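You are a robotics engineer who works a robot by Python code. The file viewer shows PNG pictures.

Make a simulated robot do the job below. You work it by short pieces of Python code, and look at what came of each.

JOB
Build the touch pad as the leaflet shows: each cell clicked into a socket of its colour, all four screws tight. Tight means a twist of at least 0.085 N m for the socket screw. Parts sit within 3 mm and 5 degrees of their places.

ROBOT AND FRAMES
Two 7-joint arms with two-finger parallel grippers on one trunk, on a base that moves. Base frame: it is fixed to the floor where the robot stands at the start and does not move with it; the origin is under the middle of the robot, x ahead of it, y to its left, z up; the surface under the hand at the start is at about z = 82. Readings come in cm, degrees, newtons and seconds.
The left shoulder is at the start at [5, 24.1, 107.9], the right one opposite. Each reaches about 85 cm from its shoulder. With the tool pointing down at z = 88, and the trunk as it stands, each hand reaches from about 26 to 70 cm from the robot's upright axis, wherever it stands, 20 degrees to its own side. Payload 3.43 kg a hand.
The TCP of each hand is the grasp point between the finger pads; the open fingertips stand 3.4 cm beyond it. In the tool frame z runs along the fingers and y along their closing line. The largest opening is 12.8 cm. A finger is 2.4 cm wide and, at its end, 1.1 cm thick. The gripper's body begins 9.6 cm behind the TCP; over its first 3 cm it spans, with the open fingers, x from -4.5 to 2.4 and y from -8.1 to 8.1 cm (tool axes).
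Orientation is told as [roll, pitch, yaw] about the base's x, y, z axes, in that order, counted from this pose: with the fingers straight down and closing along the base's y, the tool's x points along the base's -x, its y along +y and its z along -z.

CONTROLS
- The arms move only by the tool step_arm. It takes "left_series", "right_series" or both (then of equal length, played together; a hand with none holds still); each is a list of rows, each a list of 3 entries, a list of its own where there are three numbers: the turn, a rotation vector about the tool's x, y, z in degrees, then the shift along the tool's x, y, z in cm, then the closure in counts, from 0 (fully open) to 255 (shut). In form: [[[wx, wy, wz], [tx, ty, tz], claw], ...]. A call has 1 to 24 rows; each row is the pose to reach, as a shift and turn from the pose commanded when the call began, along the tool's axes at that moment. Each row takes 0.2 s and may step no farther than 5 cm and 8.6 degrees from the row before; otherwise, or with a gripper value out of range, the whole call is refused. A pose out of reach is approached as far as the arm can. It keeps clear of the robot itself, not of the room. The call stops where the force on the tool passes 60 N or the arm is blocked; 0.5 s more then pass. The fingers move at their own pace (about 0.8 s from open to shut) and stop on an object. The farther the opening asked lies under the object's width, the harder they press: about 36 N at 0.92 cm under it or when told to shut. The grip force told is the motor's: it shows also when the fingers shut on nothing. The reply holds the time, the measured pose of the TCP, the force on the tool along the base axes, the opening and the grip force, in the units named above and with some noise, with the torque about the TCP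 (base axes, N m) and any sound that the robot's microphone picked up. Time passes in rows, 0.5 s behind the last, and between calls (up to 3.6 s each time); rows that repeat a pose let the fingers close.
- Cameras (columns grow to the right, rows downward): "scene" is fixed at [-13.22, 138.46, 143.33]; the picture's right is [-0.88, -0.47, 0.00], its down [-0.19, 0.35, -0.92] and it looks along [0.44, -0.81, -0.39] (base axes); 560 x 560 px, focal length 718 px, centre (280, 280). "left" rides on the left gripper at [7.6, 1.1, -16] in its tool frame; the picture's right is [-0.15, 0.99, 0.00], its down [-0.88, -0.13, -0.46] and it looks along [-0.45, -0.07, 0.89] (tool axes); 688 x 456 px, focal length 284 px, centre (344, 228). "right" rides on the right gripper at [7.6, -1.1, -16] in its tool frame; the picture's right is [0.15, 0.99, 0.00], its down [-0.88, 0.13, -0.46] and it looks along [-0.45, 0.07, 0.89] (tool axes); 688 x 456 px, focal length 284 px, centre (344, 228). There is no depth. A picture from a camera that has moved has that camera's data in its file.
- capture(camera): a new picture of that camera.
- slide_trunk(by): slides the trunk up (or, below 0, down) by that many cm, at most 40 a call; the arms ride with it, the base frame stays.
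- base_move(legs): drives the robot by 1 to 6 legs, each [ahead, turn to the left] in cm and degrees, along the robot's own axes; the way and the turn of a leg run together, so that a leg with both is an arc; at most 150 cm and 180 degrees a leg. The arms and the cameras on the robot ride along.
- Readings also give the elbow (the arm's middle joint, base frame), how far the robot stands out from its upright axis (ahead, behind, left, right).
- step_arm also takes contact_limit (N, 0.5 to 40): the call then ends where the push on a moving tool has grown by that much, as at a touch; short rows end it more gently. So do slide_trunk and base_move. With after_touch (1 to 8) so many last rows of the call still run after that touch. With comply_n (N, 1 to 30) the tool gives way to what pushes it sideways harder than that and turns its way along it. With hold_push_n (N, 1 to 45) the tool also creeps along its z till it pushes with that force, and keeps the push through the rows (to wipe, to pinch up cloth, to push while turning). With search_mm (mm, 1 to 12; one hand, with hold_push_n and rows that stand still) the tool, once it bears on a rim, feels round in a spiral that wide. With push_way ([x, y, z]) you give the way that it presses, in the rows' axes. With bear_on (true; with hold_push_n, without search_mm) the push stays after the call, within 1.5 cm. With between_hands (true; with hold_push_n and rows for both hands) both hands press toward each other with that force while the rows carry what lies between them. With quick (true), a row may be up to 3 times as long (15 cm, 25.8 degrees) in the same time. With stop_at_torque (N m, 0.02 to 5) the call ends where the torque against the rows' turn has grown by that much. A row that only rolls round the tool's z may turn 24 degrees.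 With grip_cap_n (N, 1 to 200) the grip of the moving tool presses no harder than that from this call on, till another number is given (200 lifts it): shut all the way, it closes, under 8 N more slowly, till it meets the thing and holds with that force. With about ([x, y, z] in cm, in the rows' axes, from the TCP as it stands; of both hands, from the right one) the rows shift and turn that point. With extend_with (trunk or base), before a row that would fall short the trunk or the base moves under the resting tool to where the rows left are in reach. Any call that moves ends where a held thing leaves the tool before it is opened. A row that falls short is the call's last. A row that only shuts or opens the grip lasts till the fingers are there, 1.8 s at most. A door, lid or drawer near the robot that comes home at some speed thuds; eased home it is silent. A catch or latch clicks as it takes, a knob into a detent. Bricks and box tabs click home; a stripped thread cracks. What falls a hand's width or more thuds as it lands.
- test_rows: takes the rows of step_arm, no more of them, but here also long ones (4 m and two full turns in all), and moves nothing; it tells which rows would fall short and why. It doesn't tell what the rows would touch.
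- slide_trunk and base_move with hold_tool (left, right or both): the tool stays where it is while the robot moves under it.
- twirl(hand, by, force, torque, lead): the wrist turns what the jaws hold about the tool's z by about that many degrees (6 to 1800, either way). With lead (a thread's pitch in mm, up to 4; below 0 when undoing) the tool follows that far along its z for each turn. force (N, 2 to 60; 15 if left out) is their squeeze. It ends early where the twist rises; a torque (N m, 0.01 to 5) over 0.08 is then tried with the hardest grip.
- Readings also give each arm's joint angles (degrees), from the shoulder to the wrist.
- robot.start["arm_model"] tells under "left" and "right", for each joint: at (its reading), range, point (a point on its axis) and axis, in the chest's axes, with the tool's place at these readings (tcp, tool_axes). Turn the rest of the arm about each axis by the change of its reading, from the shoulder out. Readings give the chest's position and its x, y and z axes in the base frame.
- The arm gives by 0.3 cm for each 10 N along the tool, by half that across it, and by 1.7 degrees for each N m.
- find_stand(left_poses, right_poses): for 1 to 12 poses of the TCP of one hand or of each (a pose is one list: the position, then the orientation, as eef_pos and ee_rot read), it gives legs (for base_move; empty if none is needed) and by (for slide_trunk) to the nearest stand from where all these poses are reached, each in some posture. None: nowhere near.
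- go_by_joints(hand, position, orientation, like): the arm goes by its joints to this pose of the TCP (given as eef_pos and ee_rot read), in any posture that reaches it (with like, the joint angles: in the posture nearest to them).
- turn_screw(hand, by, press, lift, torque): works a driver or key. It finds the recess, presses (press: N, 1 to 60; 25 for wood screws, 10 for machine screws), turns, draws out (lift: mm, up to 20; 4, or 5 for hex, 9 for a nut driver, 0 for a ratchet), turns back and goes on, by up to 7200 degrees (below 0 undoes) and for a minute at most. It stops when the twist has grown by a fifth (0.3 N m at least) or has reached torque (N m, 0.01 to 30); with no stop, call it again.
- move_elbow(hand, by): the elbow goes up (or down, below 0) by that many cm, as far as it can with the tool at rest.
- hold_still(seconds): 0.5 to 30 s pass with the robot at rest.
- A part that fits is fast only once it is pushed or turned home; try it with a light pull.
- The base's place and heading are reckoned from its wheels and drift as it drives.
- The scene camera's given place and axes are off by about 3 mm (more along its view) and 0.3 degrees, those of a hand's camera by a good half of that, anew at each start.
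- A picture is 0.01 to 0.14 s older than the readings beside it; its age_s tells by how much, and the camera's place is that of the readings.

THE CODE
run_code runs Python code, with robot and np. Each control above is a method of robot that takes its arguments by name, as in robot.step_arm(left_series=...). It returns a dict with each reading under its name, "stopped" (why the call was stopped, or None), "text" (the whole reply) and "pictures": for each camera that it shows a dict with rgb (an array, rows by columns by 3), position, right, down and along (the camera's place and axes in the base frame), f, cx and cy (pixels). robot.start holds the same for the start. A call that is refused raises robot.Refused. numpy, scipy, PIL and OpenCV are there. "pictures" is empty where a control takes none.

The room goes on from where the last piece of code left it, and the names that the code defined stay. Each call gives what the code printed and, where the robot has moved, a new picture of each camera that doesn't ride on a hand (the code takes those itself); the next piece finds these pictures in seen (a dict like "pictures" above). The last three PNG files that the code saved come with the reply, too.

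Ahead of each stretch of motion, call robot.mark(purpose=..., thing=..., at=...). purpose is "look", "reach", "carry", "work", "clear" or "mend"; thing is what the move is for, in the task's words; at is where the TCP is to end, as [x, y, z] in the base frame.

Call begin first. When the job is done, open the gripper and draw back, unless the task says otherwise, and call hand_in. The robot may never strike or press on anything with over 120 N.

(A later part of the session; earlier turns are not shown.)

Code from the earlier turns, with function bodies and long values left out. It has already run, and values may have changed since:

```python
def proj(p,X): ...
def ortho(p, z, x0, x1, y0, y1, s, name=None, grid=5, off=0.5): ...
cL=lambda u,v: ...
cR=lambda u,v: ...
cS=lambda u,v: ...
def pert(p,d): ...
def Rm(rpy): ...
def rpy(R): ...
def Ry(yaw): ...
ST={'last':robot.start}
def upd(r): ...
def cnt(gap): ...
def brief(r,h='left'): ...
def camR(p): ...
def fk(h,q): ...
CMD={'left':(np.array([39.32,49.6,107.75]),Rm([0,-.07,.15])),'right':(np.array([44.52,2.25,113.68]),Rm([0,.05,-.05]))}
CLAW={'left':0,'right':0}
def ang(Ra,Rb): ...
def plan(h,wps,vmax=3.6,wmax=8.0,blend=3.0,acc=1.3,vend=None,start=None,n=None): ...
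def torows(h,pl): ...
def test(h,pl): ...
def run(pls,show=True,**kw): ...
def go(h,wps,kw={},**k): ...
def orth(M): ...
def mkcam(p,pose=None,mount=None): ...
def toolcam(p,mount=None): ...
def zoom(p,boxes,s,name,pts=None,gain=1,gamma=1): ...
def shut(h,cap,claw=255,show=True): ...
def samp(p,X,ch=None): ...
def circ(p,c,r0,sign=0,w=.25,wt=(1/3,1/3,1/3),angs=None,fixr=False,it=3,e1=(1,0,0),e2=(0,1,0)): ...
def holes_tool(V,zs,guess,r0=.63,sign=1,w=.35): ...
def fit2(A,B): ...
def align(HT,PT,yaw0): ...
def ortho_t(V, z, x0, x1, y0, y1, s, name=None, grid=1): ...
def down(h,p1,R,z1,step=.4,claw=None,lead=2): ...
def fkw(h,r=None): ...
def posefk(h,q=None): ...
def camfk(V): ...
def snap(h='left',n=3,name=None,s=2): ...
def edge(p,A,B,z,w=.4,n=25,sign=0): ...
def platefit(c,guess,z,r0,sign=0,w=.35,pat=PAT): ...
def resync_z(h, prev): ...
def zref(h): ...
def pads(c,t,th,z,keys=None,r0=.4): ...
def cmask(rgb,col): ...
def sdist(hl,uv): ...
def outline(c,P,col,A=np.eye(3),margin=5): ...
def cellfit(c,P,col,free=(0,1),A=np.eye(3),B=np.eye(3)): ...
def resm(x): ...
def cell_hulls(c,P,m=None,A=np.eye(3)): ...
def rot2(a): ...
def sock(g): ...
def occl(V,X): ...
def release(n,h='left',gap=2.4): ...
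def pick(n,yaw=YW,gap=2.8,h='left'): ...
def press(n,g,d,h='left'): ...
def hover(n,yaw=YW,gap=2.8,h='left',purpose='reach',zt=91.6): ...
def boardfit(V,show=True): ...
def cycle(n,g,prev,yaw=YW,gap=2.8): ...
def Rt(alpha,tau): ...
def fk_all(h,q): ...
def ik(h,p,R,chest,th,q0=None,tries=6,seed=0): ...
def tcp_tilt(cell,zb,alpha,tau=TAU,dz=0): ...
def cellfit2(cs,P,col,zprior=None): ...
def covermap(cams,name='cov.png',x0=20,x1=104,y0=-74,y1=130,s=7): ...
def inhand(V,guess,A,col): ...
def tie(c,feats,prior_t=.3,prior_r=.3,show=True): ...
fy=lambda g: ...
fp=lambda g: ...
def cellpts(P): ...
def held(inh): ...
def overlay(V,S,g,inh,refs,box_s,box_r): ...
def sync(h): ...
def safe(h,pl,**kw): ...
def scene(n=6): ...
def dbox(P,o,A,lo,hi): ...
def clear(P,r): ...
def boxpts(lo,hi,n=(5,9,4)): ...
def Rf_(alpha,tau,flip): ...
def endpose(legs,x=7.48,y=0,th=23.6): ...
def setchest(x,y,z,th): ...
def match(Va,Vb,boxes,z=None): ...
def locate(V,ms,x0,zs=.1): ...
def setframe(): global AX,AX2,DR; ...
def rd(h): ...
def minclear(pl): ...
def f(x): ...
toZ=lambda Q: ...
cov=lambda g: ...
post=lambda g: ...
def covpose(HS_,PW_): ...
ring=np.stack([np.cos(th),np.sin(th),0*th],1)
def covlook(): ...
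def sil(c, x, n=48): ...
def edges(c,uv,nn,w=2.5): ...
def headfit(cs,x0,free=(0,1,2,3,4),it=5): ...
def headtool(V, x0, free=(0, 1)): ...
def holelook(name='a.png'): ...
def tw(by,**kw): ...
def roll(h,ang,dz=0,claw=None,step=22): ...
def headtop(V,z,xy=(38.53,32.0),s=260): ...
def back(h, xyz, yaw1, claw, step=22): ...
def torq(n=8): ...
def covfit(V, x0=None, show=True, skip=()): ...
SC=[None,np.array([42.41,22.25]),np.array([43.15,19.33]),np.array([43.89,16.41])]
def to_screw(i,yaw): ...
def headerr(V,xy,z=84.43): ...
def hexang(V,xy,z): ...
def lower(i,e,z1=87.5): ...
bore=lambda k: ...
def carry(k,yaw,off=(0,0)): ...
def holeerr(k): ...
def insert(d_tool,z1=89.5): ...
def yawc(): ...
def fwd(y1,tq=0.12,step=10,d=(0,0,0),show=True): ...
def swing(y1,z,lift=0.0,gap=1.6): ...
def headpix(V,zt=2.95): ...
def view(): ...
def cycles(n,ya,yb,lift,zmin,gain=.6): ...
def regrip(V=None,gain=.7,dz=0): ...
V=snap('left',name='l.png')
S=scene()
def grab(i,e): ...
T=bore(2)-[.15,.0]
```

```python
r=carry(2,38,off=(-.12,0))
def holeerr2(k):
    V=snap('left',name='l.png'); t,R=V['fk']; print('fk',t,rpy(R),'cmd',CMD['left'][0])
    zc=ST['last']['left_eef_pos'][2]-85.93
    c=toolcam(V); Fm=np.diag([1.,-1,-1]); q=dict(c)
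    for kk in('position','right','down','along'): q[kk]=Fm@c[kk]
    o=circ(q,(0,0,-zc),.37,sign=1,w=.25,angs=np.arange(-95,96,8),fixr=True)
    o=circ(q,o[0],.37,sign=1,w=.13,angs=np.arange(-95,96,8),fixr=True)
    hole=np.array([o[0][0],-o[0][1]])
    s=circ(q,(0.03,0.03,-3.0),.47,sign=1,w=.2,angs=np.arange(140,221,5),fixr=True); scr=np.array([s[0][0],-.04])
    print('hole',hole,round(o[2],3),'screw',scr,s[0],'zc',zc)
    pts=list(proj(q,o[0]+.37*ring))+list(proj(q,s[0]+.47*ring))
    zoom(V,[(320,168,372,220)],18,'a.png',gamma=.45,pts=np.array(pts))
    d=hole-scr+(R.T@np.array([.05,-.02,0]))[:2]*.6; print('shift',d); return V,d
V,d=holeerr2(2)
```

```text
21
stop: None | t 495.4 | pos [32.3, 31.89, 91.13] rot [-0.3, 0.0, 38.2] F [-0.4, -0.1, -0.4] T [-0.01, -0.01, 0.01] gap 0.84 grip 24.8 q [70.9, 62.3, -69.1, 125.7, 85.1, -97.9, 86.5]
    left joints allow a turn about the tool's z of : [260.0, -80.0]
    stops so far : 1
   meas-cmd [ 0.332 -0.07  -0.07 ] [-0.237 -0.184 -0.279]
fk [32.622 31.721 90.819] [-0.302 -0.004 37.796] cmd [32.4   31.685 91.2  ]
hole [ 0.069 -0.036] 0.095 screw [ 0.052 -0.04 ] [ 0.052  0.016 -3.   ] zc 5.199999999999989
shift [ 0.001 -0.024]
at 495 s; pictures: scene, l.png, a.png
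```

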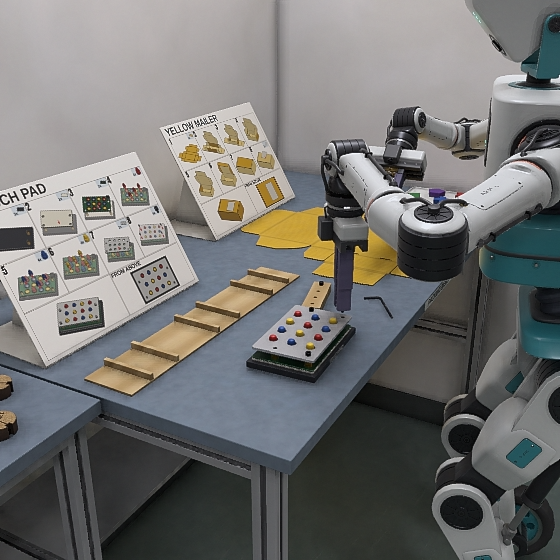

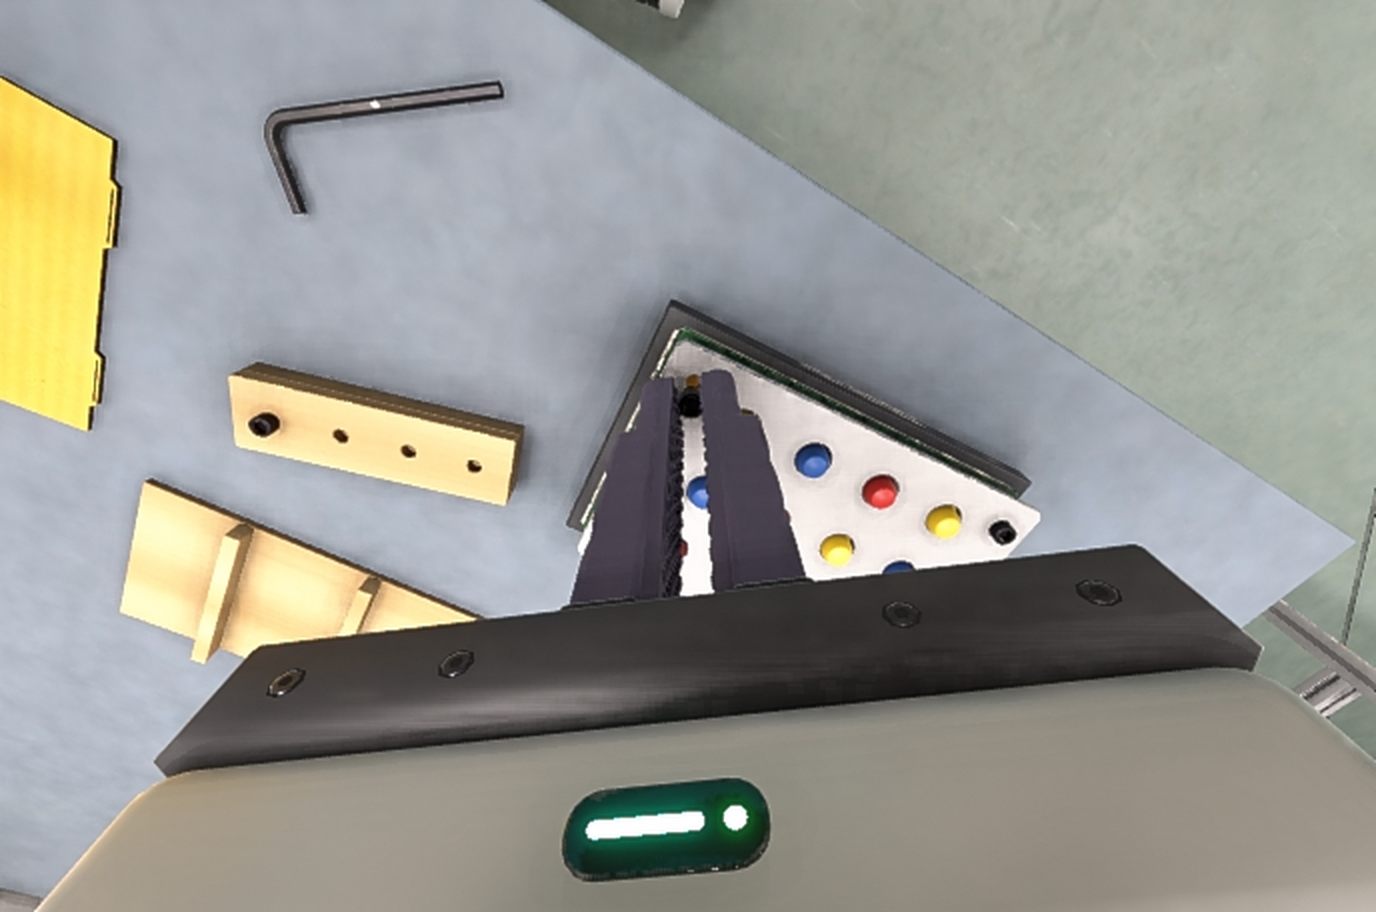

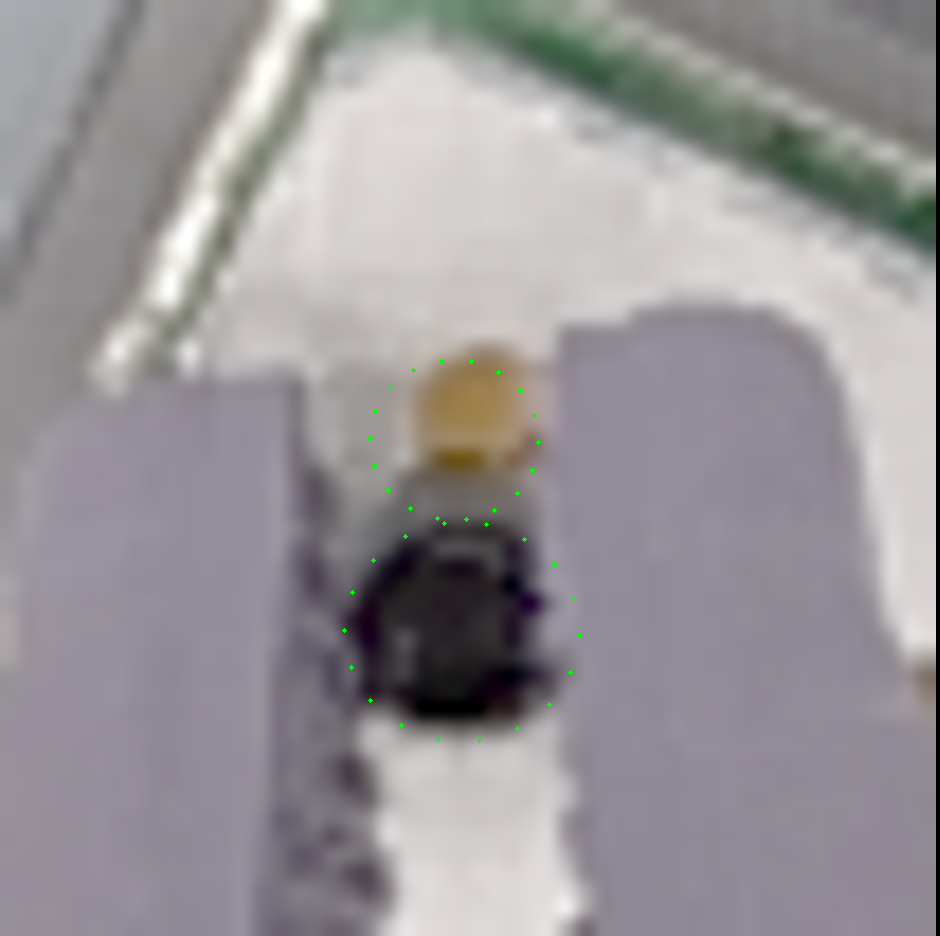

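```python
V=insert((.04,.13))
```

```text
stop: stopped in row 12 (left hand): the force on the tool changed by as much as was asked; the commanded pose now lies on the row's line, as far along as the tool got | t 498.3 | pos [32.08, 31.94, 89.72] rot [-0.5, -0.2, 38.3] F [3.9, -1.9, -0.8] T [-0.02, -0.09, -0.02] gap 0.84 grip 25.0 q [69.0, 62.9, -69.9, 126.2, 83.0, -95.9, 86.3]
    left joints allow a turn about the tool's z of : [260.0, -80.0]
    stops so far : 1
    stopped in row 12 (left hand) : the force on the tool changed by as much as was asked; the commanded pose now lies on the row's line, as far along as the tool got
   meas-cmd [ 0.224 -0.096  0.22 ] [-0.272 -0.465 -0.18 ]
fk [32.442 31.704 89.44 ] cmd [32.288 31.763 89.822]
at 498 s; pictures: scene, l.png, a.png, c.png
```

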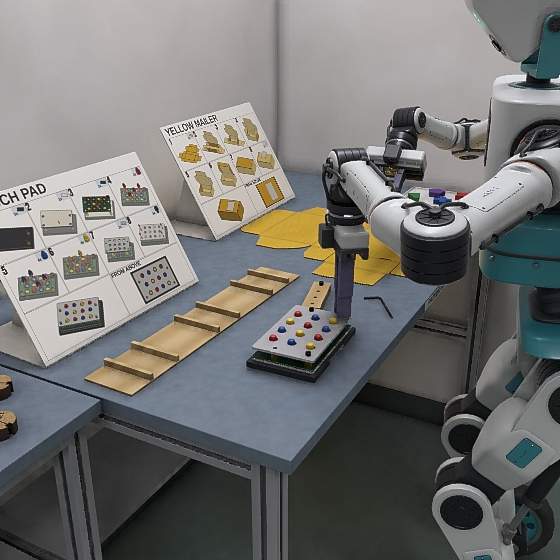

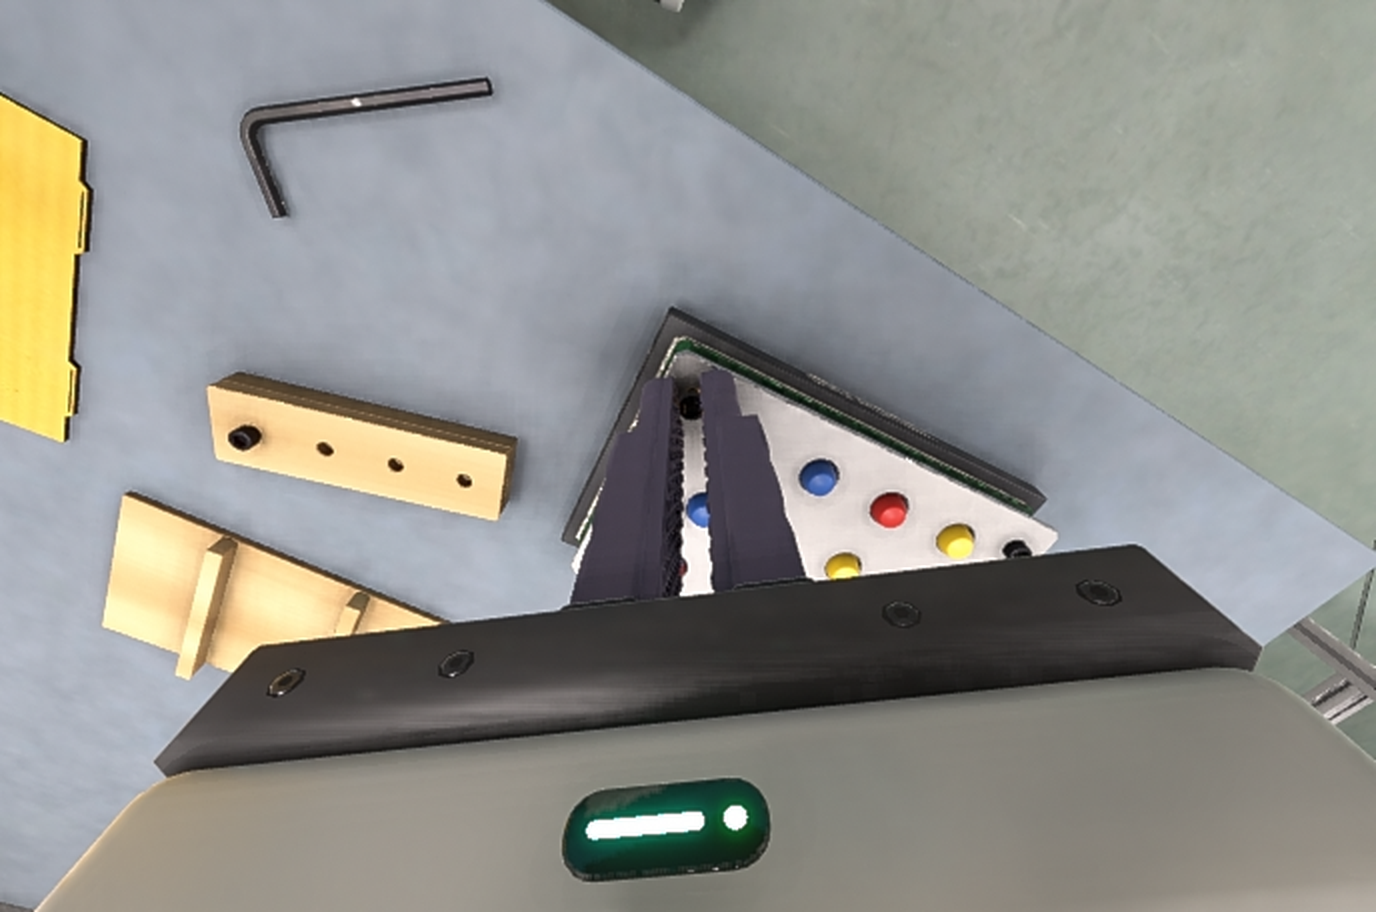

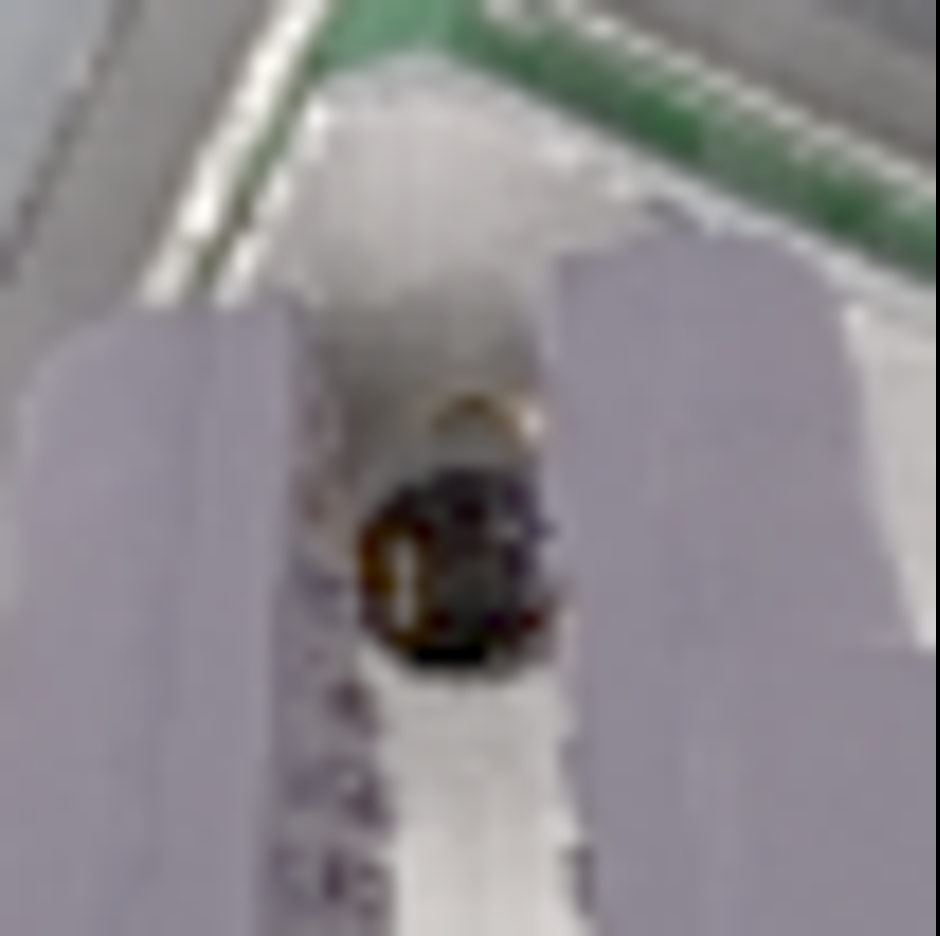

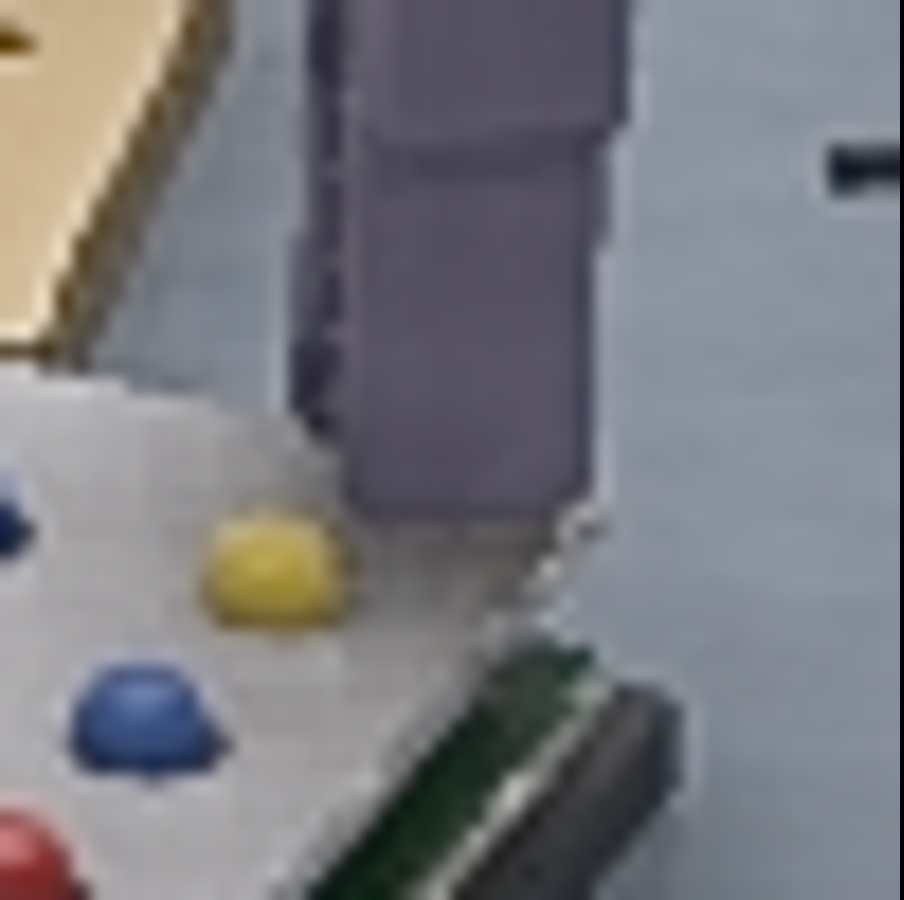

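```python
CMD['left']=(np.array([*CMD['left'][0][:2],89.72]),CMD['left'][1])
TOT=[0.]; p0,R0=CMD['left']
robot.mark(purpose='work',thing='socket screw',at=[float(p0[0]),float(p0[1]),89.42])
def fwd(y1,tq=0.12,step=11.5,d=(0,0,0),show=True):
    p0,R0=CMD['left']; y0=yawc(); p1=p0+np.array(d); pl=[]
    if np.any(d): y0-=5; pl.append((p1,Ry(y0),255))
    n=int(np.ceil((y0-y1)/step)); pl+=[(p1,Ry(y0+(y1-y0)*(i+1)/n),255) for i in range(n)]
    ys=ST['last']['left_ee_rot'][2]
    r=run({'left':pl},stop_at_torque=tq,show=False)
    if r['stopped']: CMD['left']=(np.array([p1[0],p1[1],r['left_eef_pos'][2]]),Ry(rpy(rd('left')[1])[2]))
    ang=(ys-r['left_ee_rot'][2]+5)%360-5; TOT[0]+=ang
    print('fwd',round(ang),'total',round(TOT[0]),'| stop',r['stopped'],'| t',r['clock'],'pos',r['left_eef_pos'],r['left_ee_rot'],'F',r['left_force'],'T',r['left_ft_torque'],'gap',r['left_finger_gap'],{k:r[k] for k in r if k not in robot.start and k!='pictures' and 'allow' not in k and 'mean' not in k and 'stop' not in k})
    return r
r=fwd(-143,d=(.09,-.045,-.05))
if not r['stopped']:
    r=swing(113,CMD['left'][0][2]-.02,lift=.75)
V=view()
```

```text
fwd 181 total 181 | stop None | t 502.0 pos [32.09, 31.91, 89.67] [0.3, 0.0, -142.6] F [-0.1, 0.1, -0.2] T [0.0, 0.03, -0.03] gap 0.84 {}
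swing | stop None | t 505.7 pos [32.18, 31.96, 89.59] [-0.1, 0.1, 113.4] F [0.4, -0.6, 0.3] q [66.5, 62.0, -67.4, 126.0, 82.1, -97.4, 161.6] {}
at 506 s; pictures: scene, l.png, a.png, c.png
```

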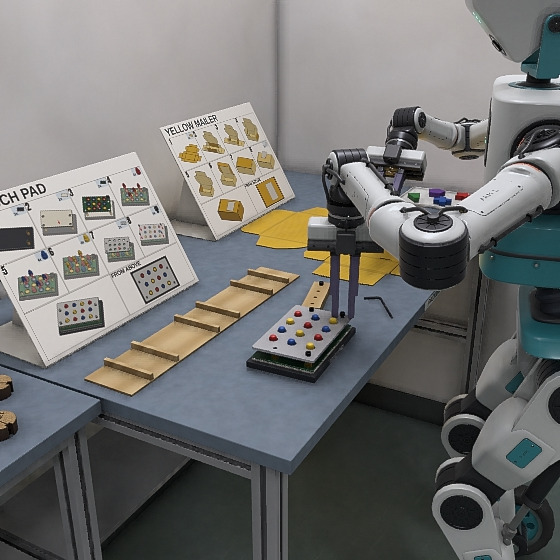

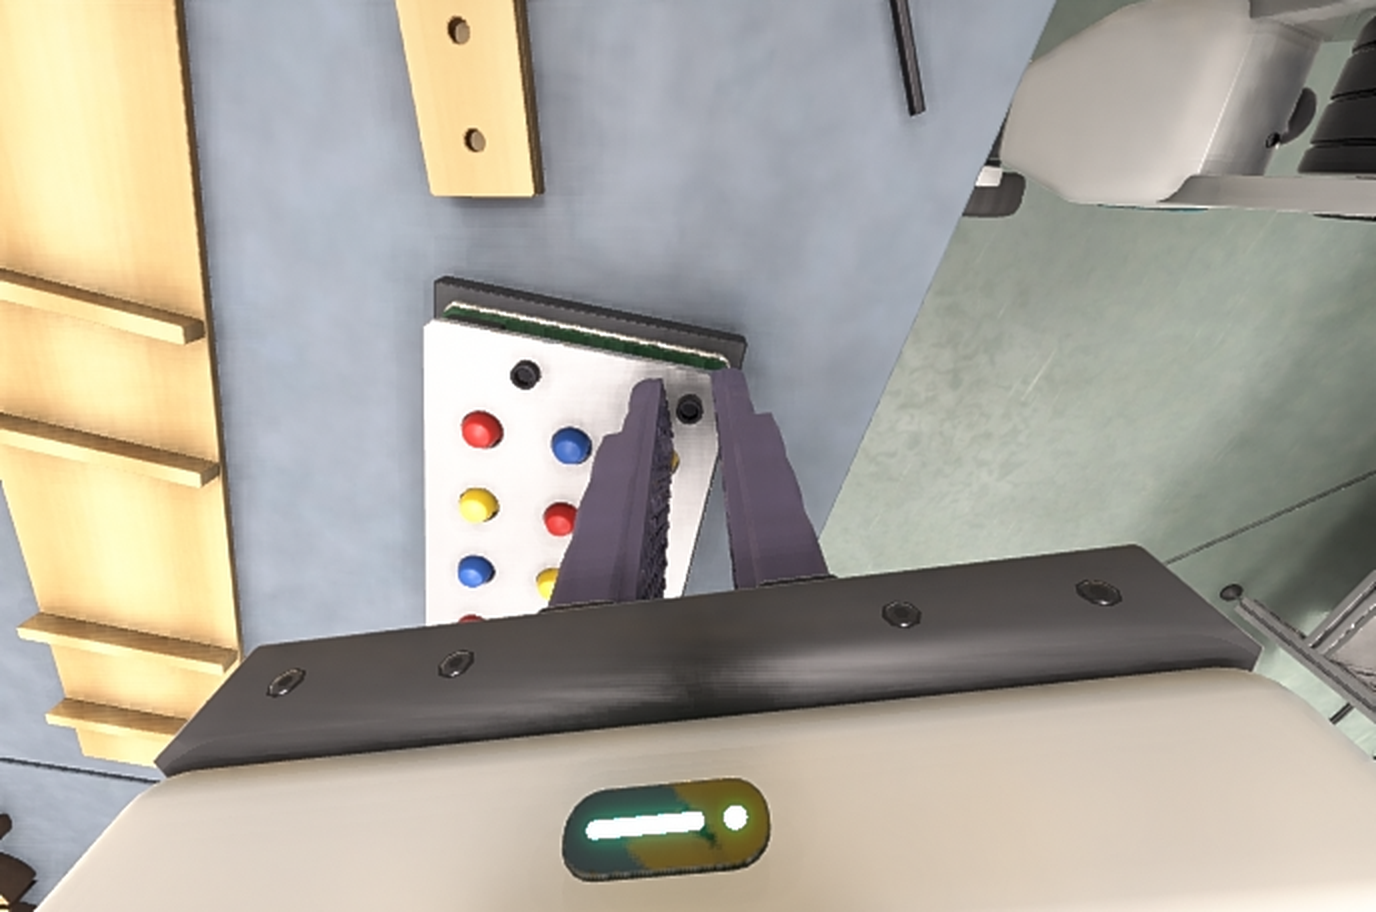

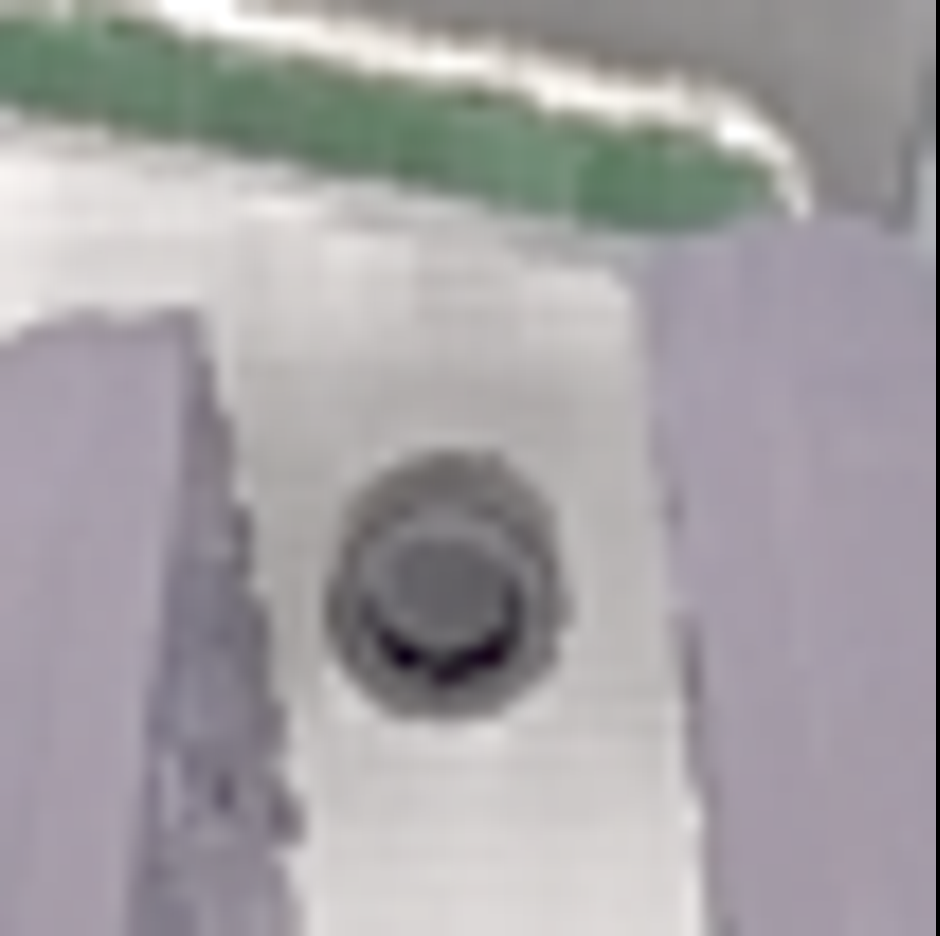

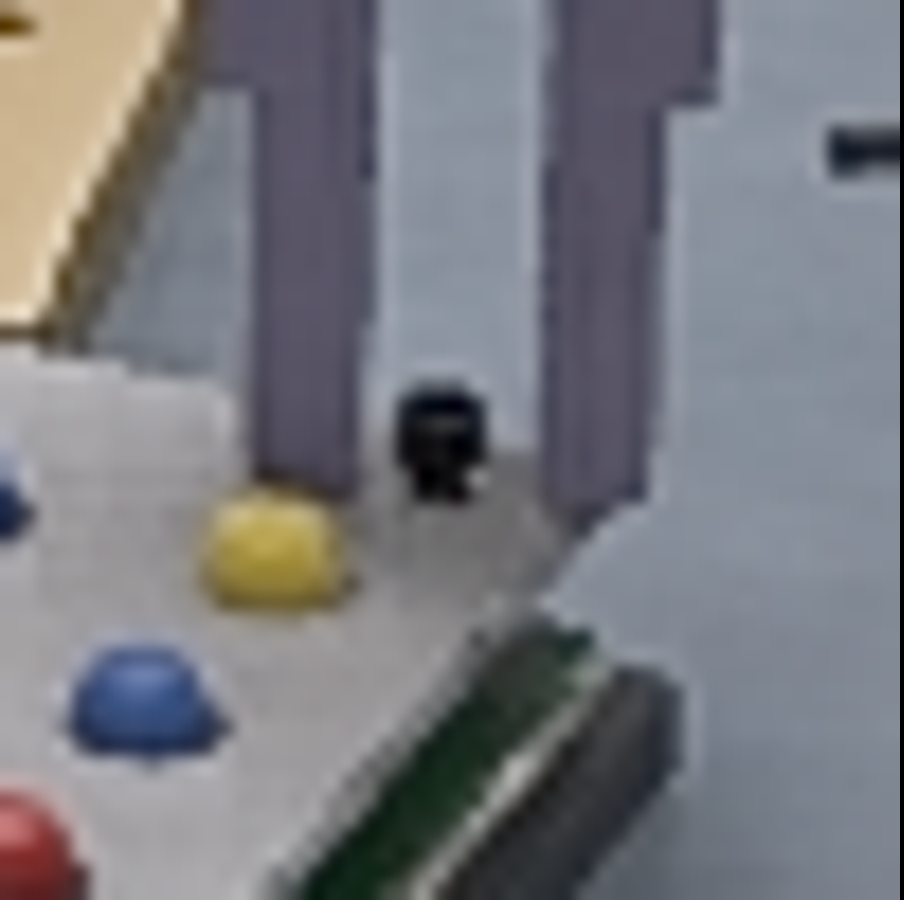

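```python
AXIS=np.array([.0,-.023])
r=cycles(4,109,-143,.85,89.46,gain=.7)
V=view()
```

```text
head off [-0.126 -0.079] 0.11 zt 2.88
  shut gap 0.88 pos [32.1, 31.97, 89.58] F [-0.6, 0.2, 0.3] T [0.02, 0.0, -0.02]
fwd 256 total 437 | stop None | t 511.5 pos [32.08, 31.96, 89.47] [0.4, -0.4, -142.9] F [-2.2, -4.2, 0.8] T [-0.09, 0.12, 0.04] gap 0.84 {}
swing | stop None | t 516.2 pos [32.16, 32.1, 89.72] [0.0, -0.1, 109.7] F [0.4, -0.2, 0.0] q [68.3, 62.1, -68.5, 125.6, 83.0, -97.5, 157.6] {}
  head off [-0.008  0.081] 0.13 zt 3.07
  shut gap 0.88 pos [32.19, 32.1, 89.71] F [1.5, 0.9, 0.1] T [0.04, -0.02, 0.0]
fwd 253 total 690 | stop None | t 521.8 pos [32.1, 31.89, 89.51] [0.6, -0.3, -142.9] F [1.0, -4.7, -0.2] T [-0.15, -0.03, 0.0] gap 0.87 {}
swing | stop None | t 526.0 pos [32.16, 32.04, 89.55] [0.1, 0.2, 109.7] F [0.9, 0.6, 0.5] q [64.5, 62.0, -65.8, 125.6, 81.5, -97.7, 157.0] {}
  head off [0.074 0.012] 0.08 zt 2.95
  shut gap 0.88 pos [32.12, 31.95, 89.63] F [-0.8, -0.3, 0.0] T [-0.01, 0.01, 0.04]
fwd 252 total 942 | stop None | t 531.7 pos [32.1, 31.85, 89.55] [0.5, -0.3, -142.7] F [0.9, -3.0, 0.0] T [-0.05, -0.01, 0.03] gap 0.86 {}
swing | stop None | t 535.4 pos [32.15, 32.06, 89.49] [0.0, 0.1, 109.5] F [0.0, 0.7, 0.2] q [66.3, 62.2, -67.6, 126.0, 81.9, -97.1, 157.4] {}
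  head off [ 0.021 -0.088] 0.06 zt 2.95
  shut gap 0.84 pos [32.11, 32.08, 89.52] F [-0.1, -0.1, -1.0] T [0.01, 0.04, 0.05]
fwd 252 total 1194 | stop None | t 541.1 pos [32.16, 31.9, 89.61] [0.6, -0.4, -142.8] F [0.6, -3.6, -0.2] T [-0.11, -0.05, 0.01] gap 0.84 {}
swing | stop None | t 545.4 pos [32.18, 31.94, 89.56] [0.1, -0.1, 109.5] F [-0.2, 0.2, 0.2] q [65.0, 61.7, -66.3, 125.7, 81.5, -97.9, 157.4] {}
at 545 s; pictures: scene, l.png, a.png, c.png
```

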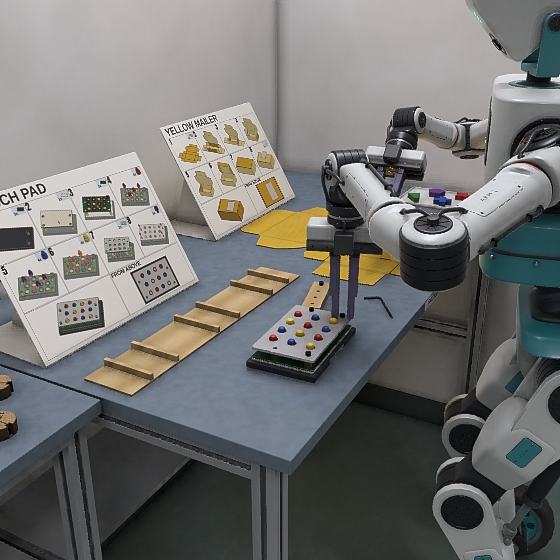

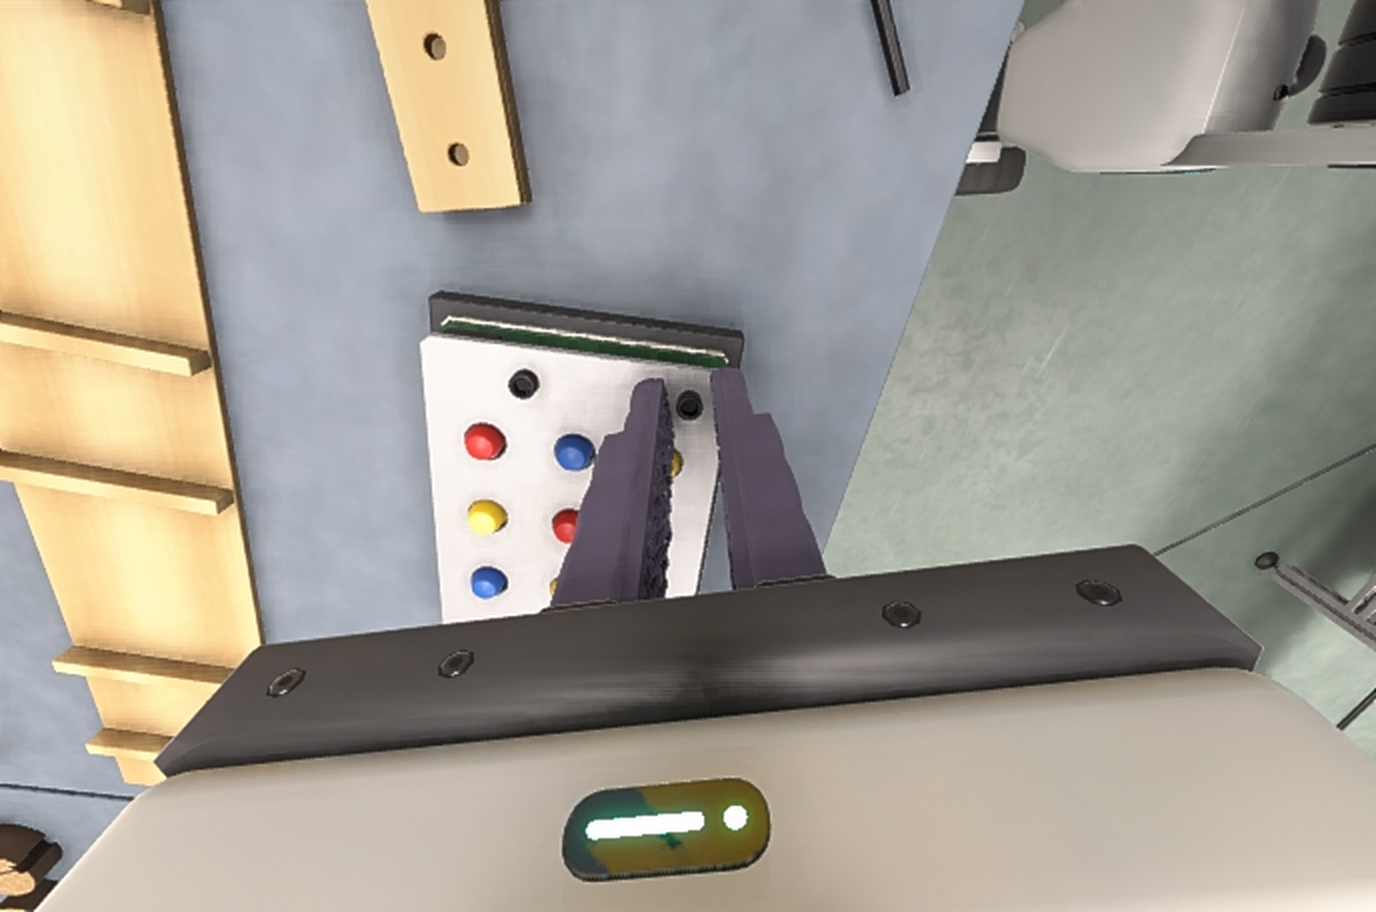

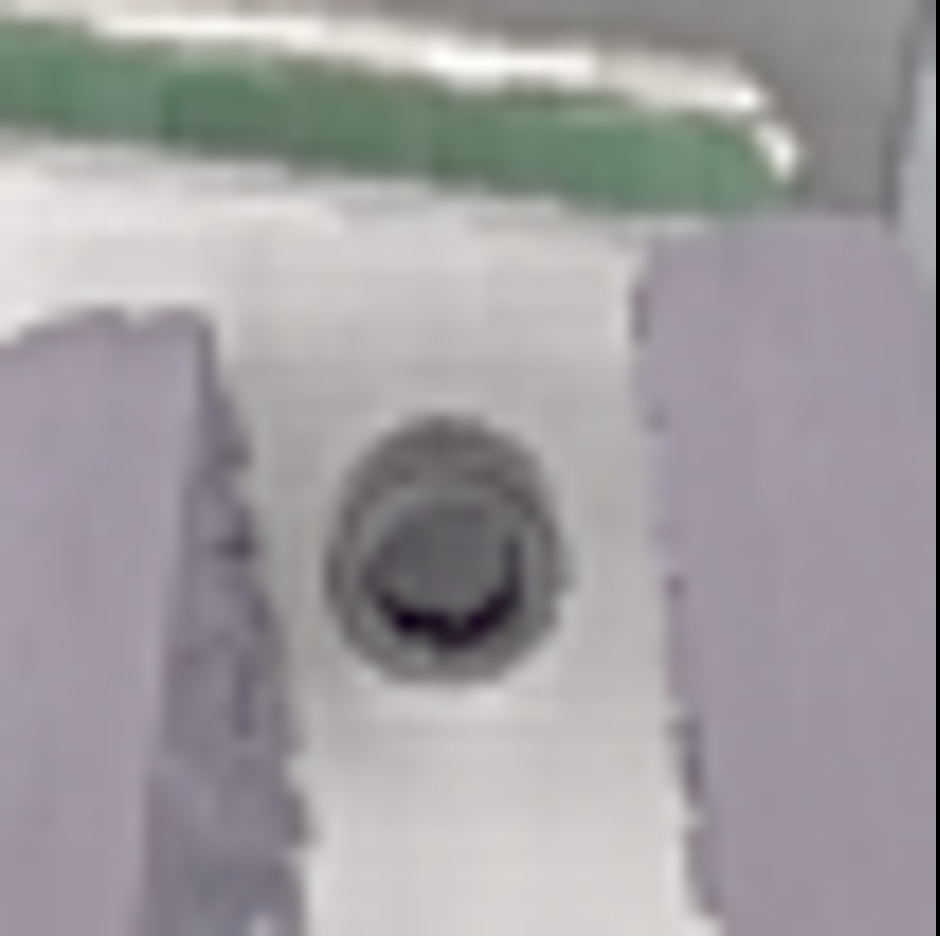

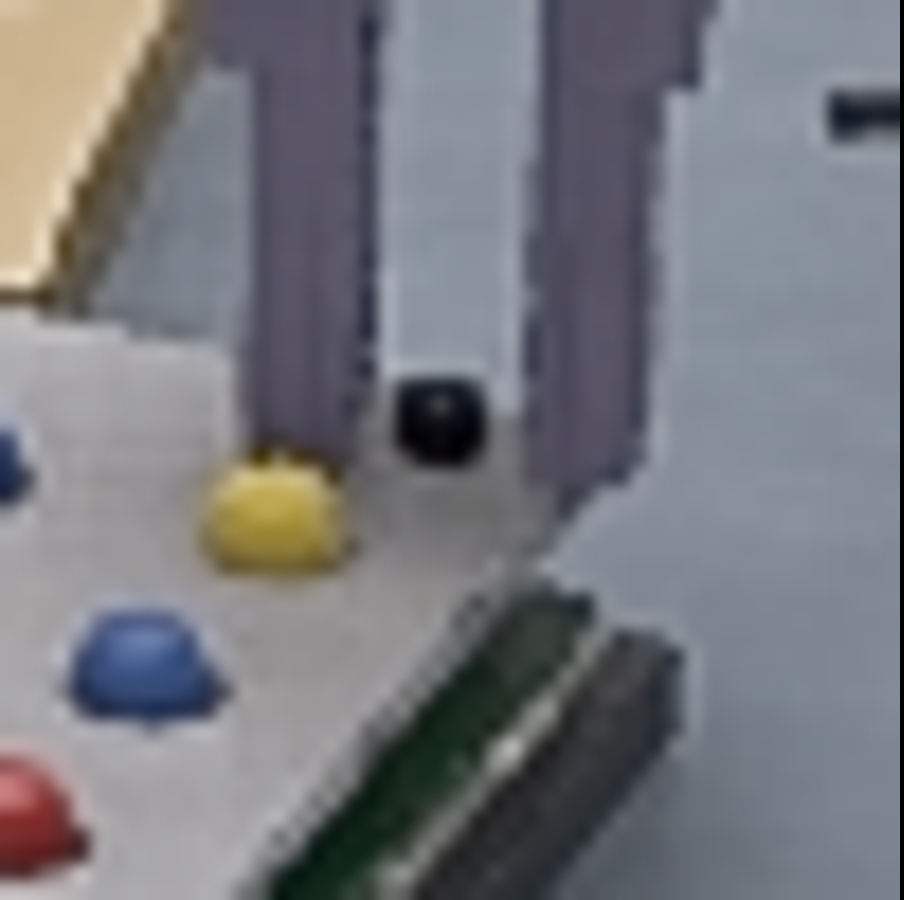

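```python
p0,R0=CMD['left']
t=test('left',[(p0,Ry(y),CLAW['left']) for y in np.linspace(96,-198,24)]); print(t)
regrip(dz=-.06)
r=fwd(-192 if 'every row' in t else -143,step=12.6)
V=view()
```

```text
left hand would fall short: row 15, 16, 17, 18, 19, 20, 21, 22, 23, 24 (row 15: joint 6, 7 at its end (1 is at the shoulder); short by 0.1 cm and 148.0 degrees; another posture of the arm reaches the last pose; with extend_with the robot looks for a place from which the rows are in reach)
  head off [-0.057 -0.076] 0.09 zt 3.08
  shut gap 0.82 pos [32.11, 31.98, 89.48] F [-1.1, -0.5, -0.5] T [-0.03, 0.09, 0.02]
fwd 253 total 1447 | stop None | t 550.8 pos [32.2, 31.87, 89.43] [0.1, -0.4, -143.1] F [-1.3, -4.1, -0.6] T [-0.08, 0.09, 0.0] gap 0.82 {}
at 551 s; pictures: scene, l.png, a.png, c.png
```

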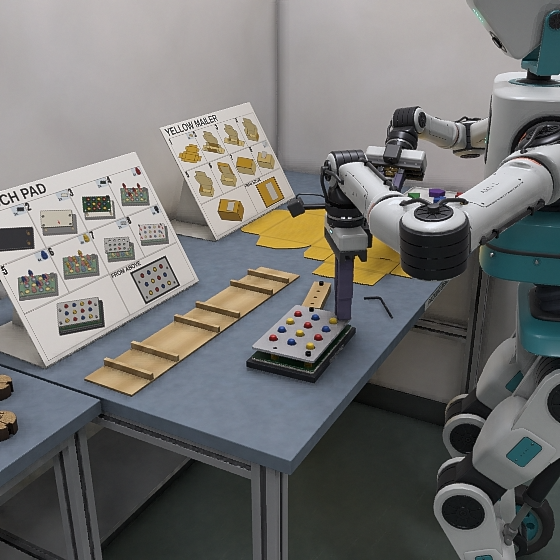

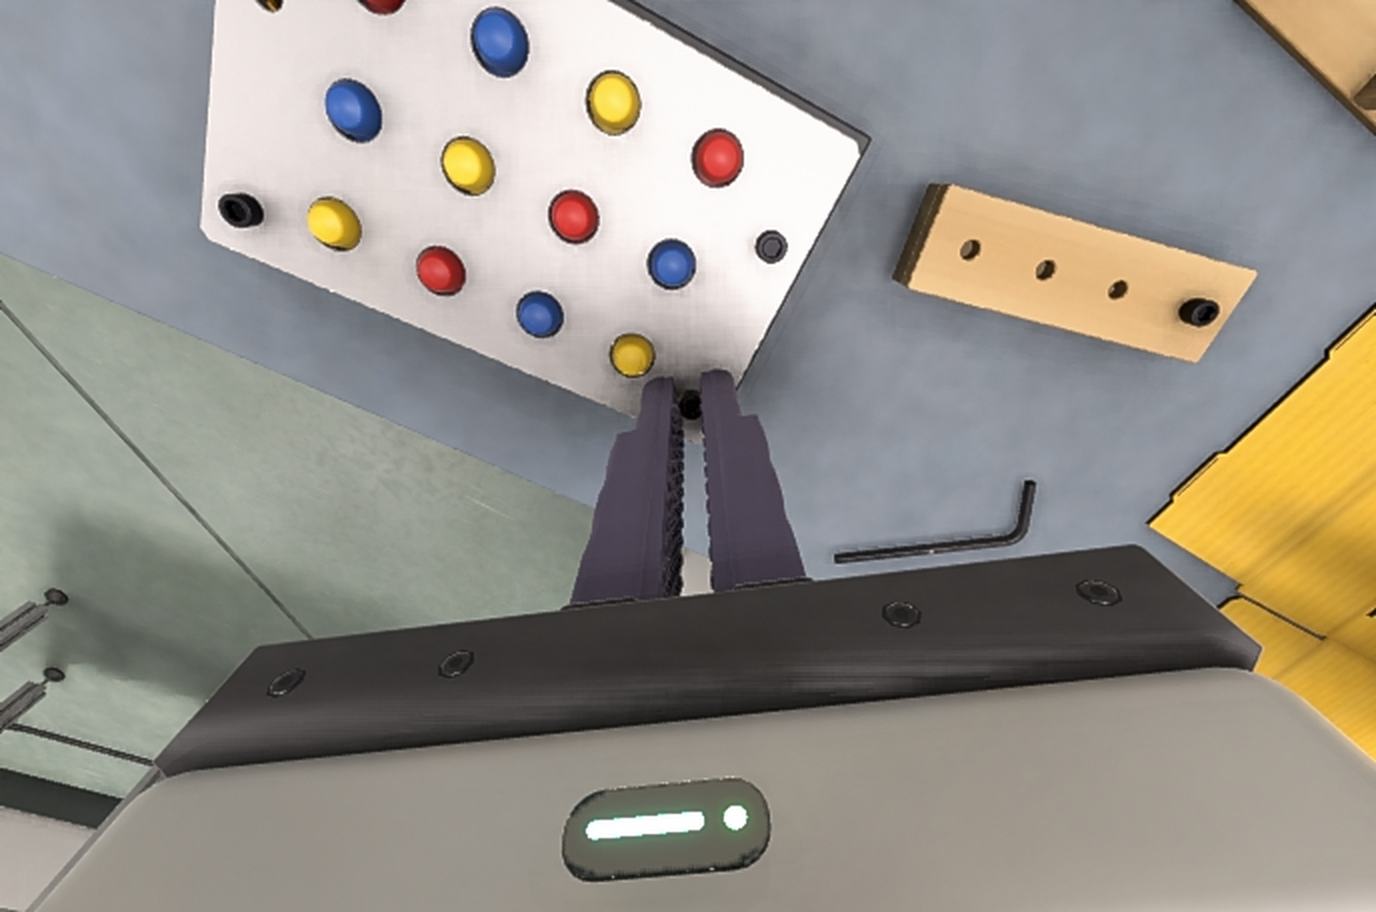

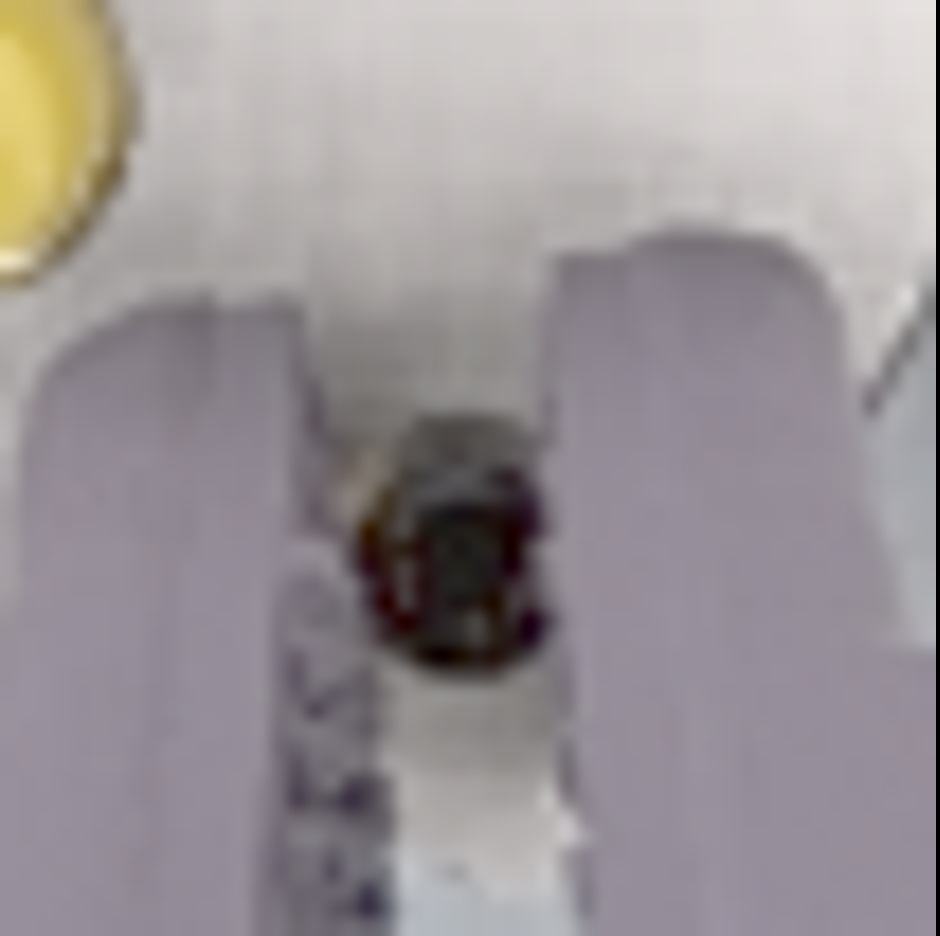

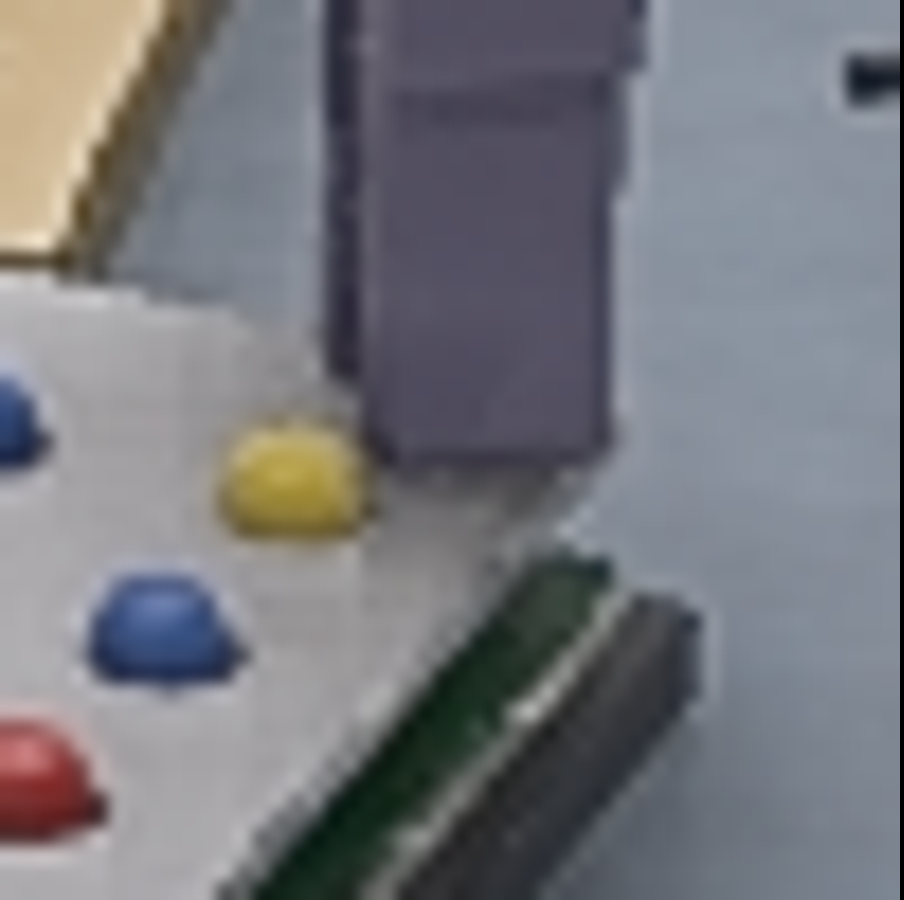

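```python
p0,R0=CMD['left']
t=test('left',[(p0,Ry(y),255) for y in np.linspace(-150,-205,8)]); print(t)
if 'every row' in t:
    r=fwd(-200,step=6,d=(-.02,-.06,0))
V=view()
```

```text
every row is in reach
fwd 28 total 1476 | stop stopped in row 6 (left hand): the torque grew by the amount asked; the commanded pose is now the measured one | t 553.0 pos [32.16, 31.9, 89.43] [0.4, 0.3, -171.6] F [0.5, -0.3, -0.2] T [-0.02, -0.03, -0.05] gap 0.88 {}
at 553 s; pictures: scene, l.png, a.png, c.png
```

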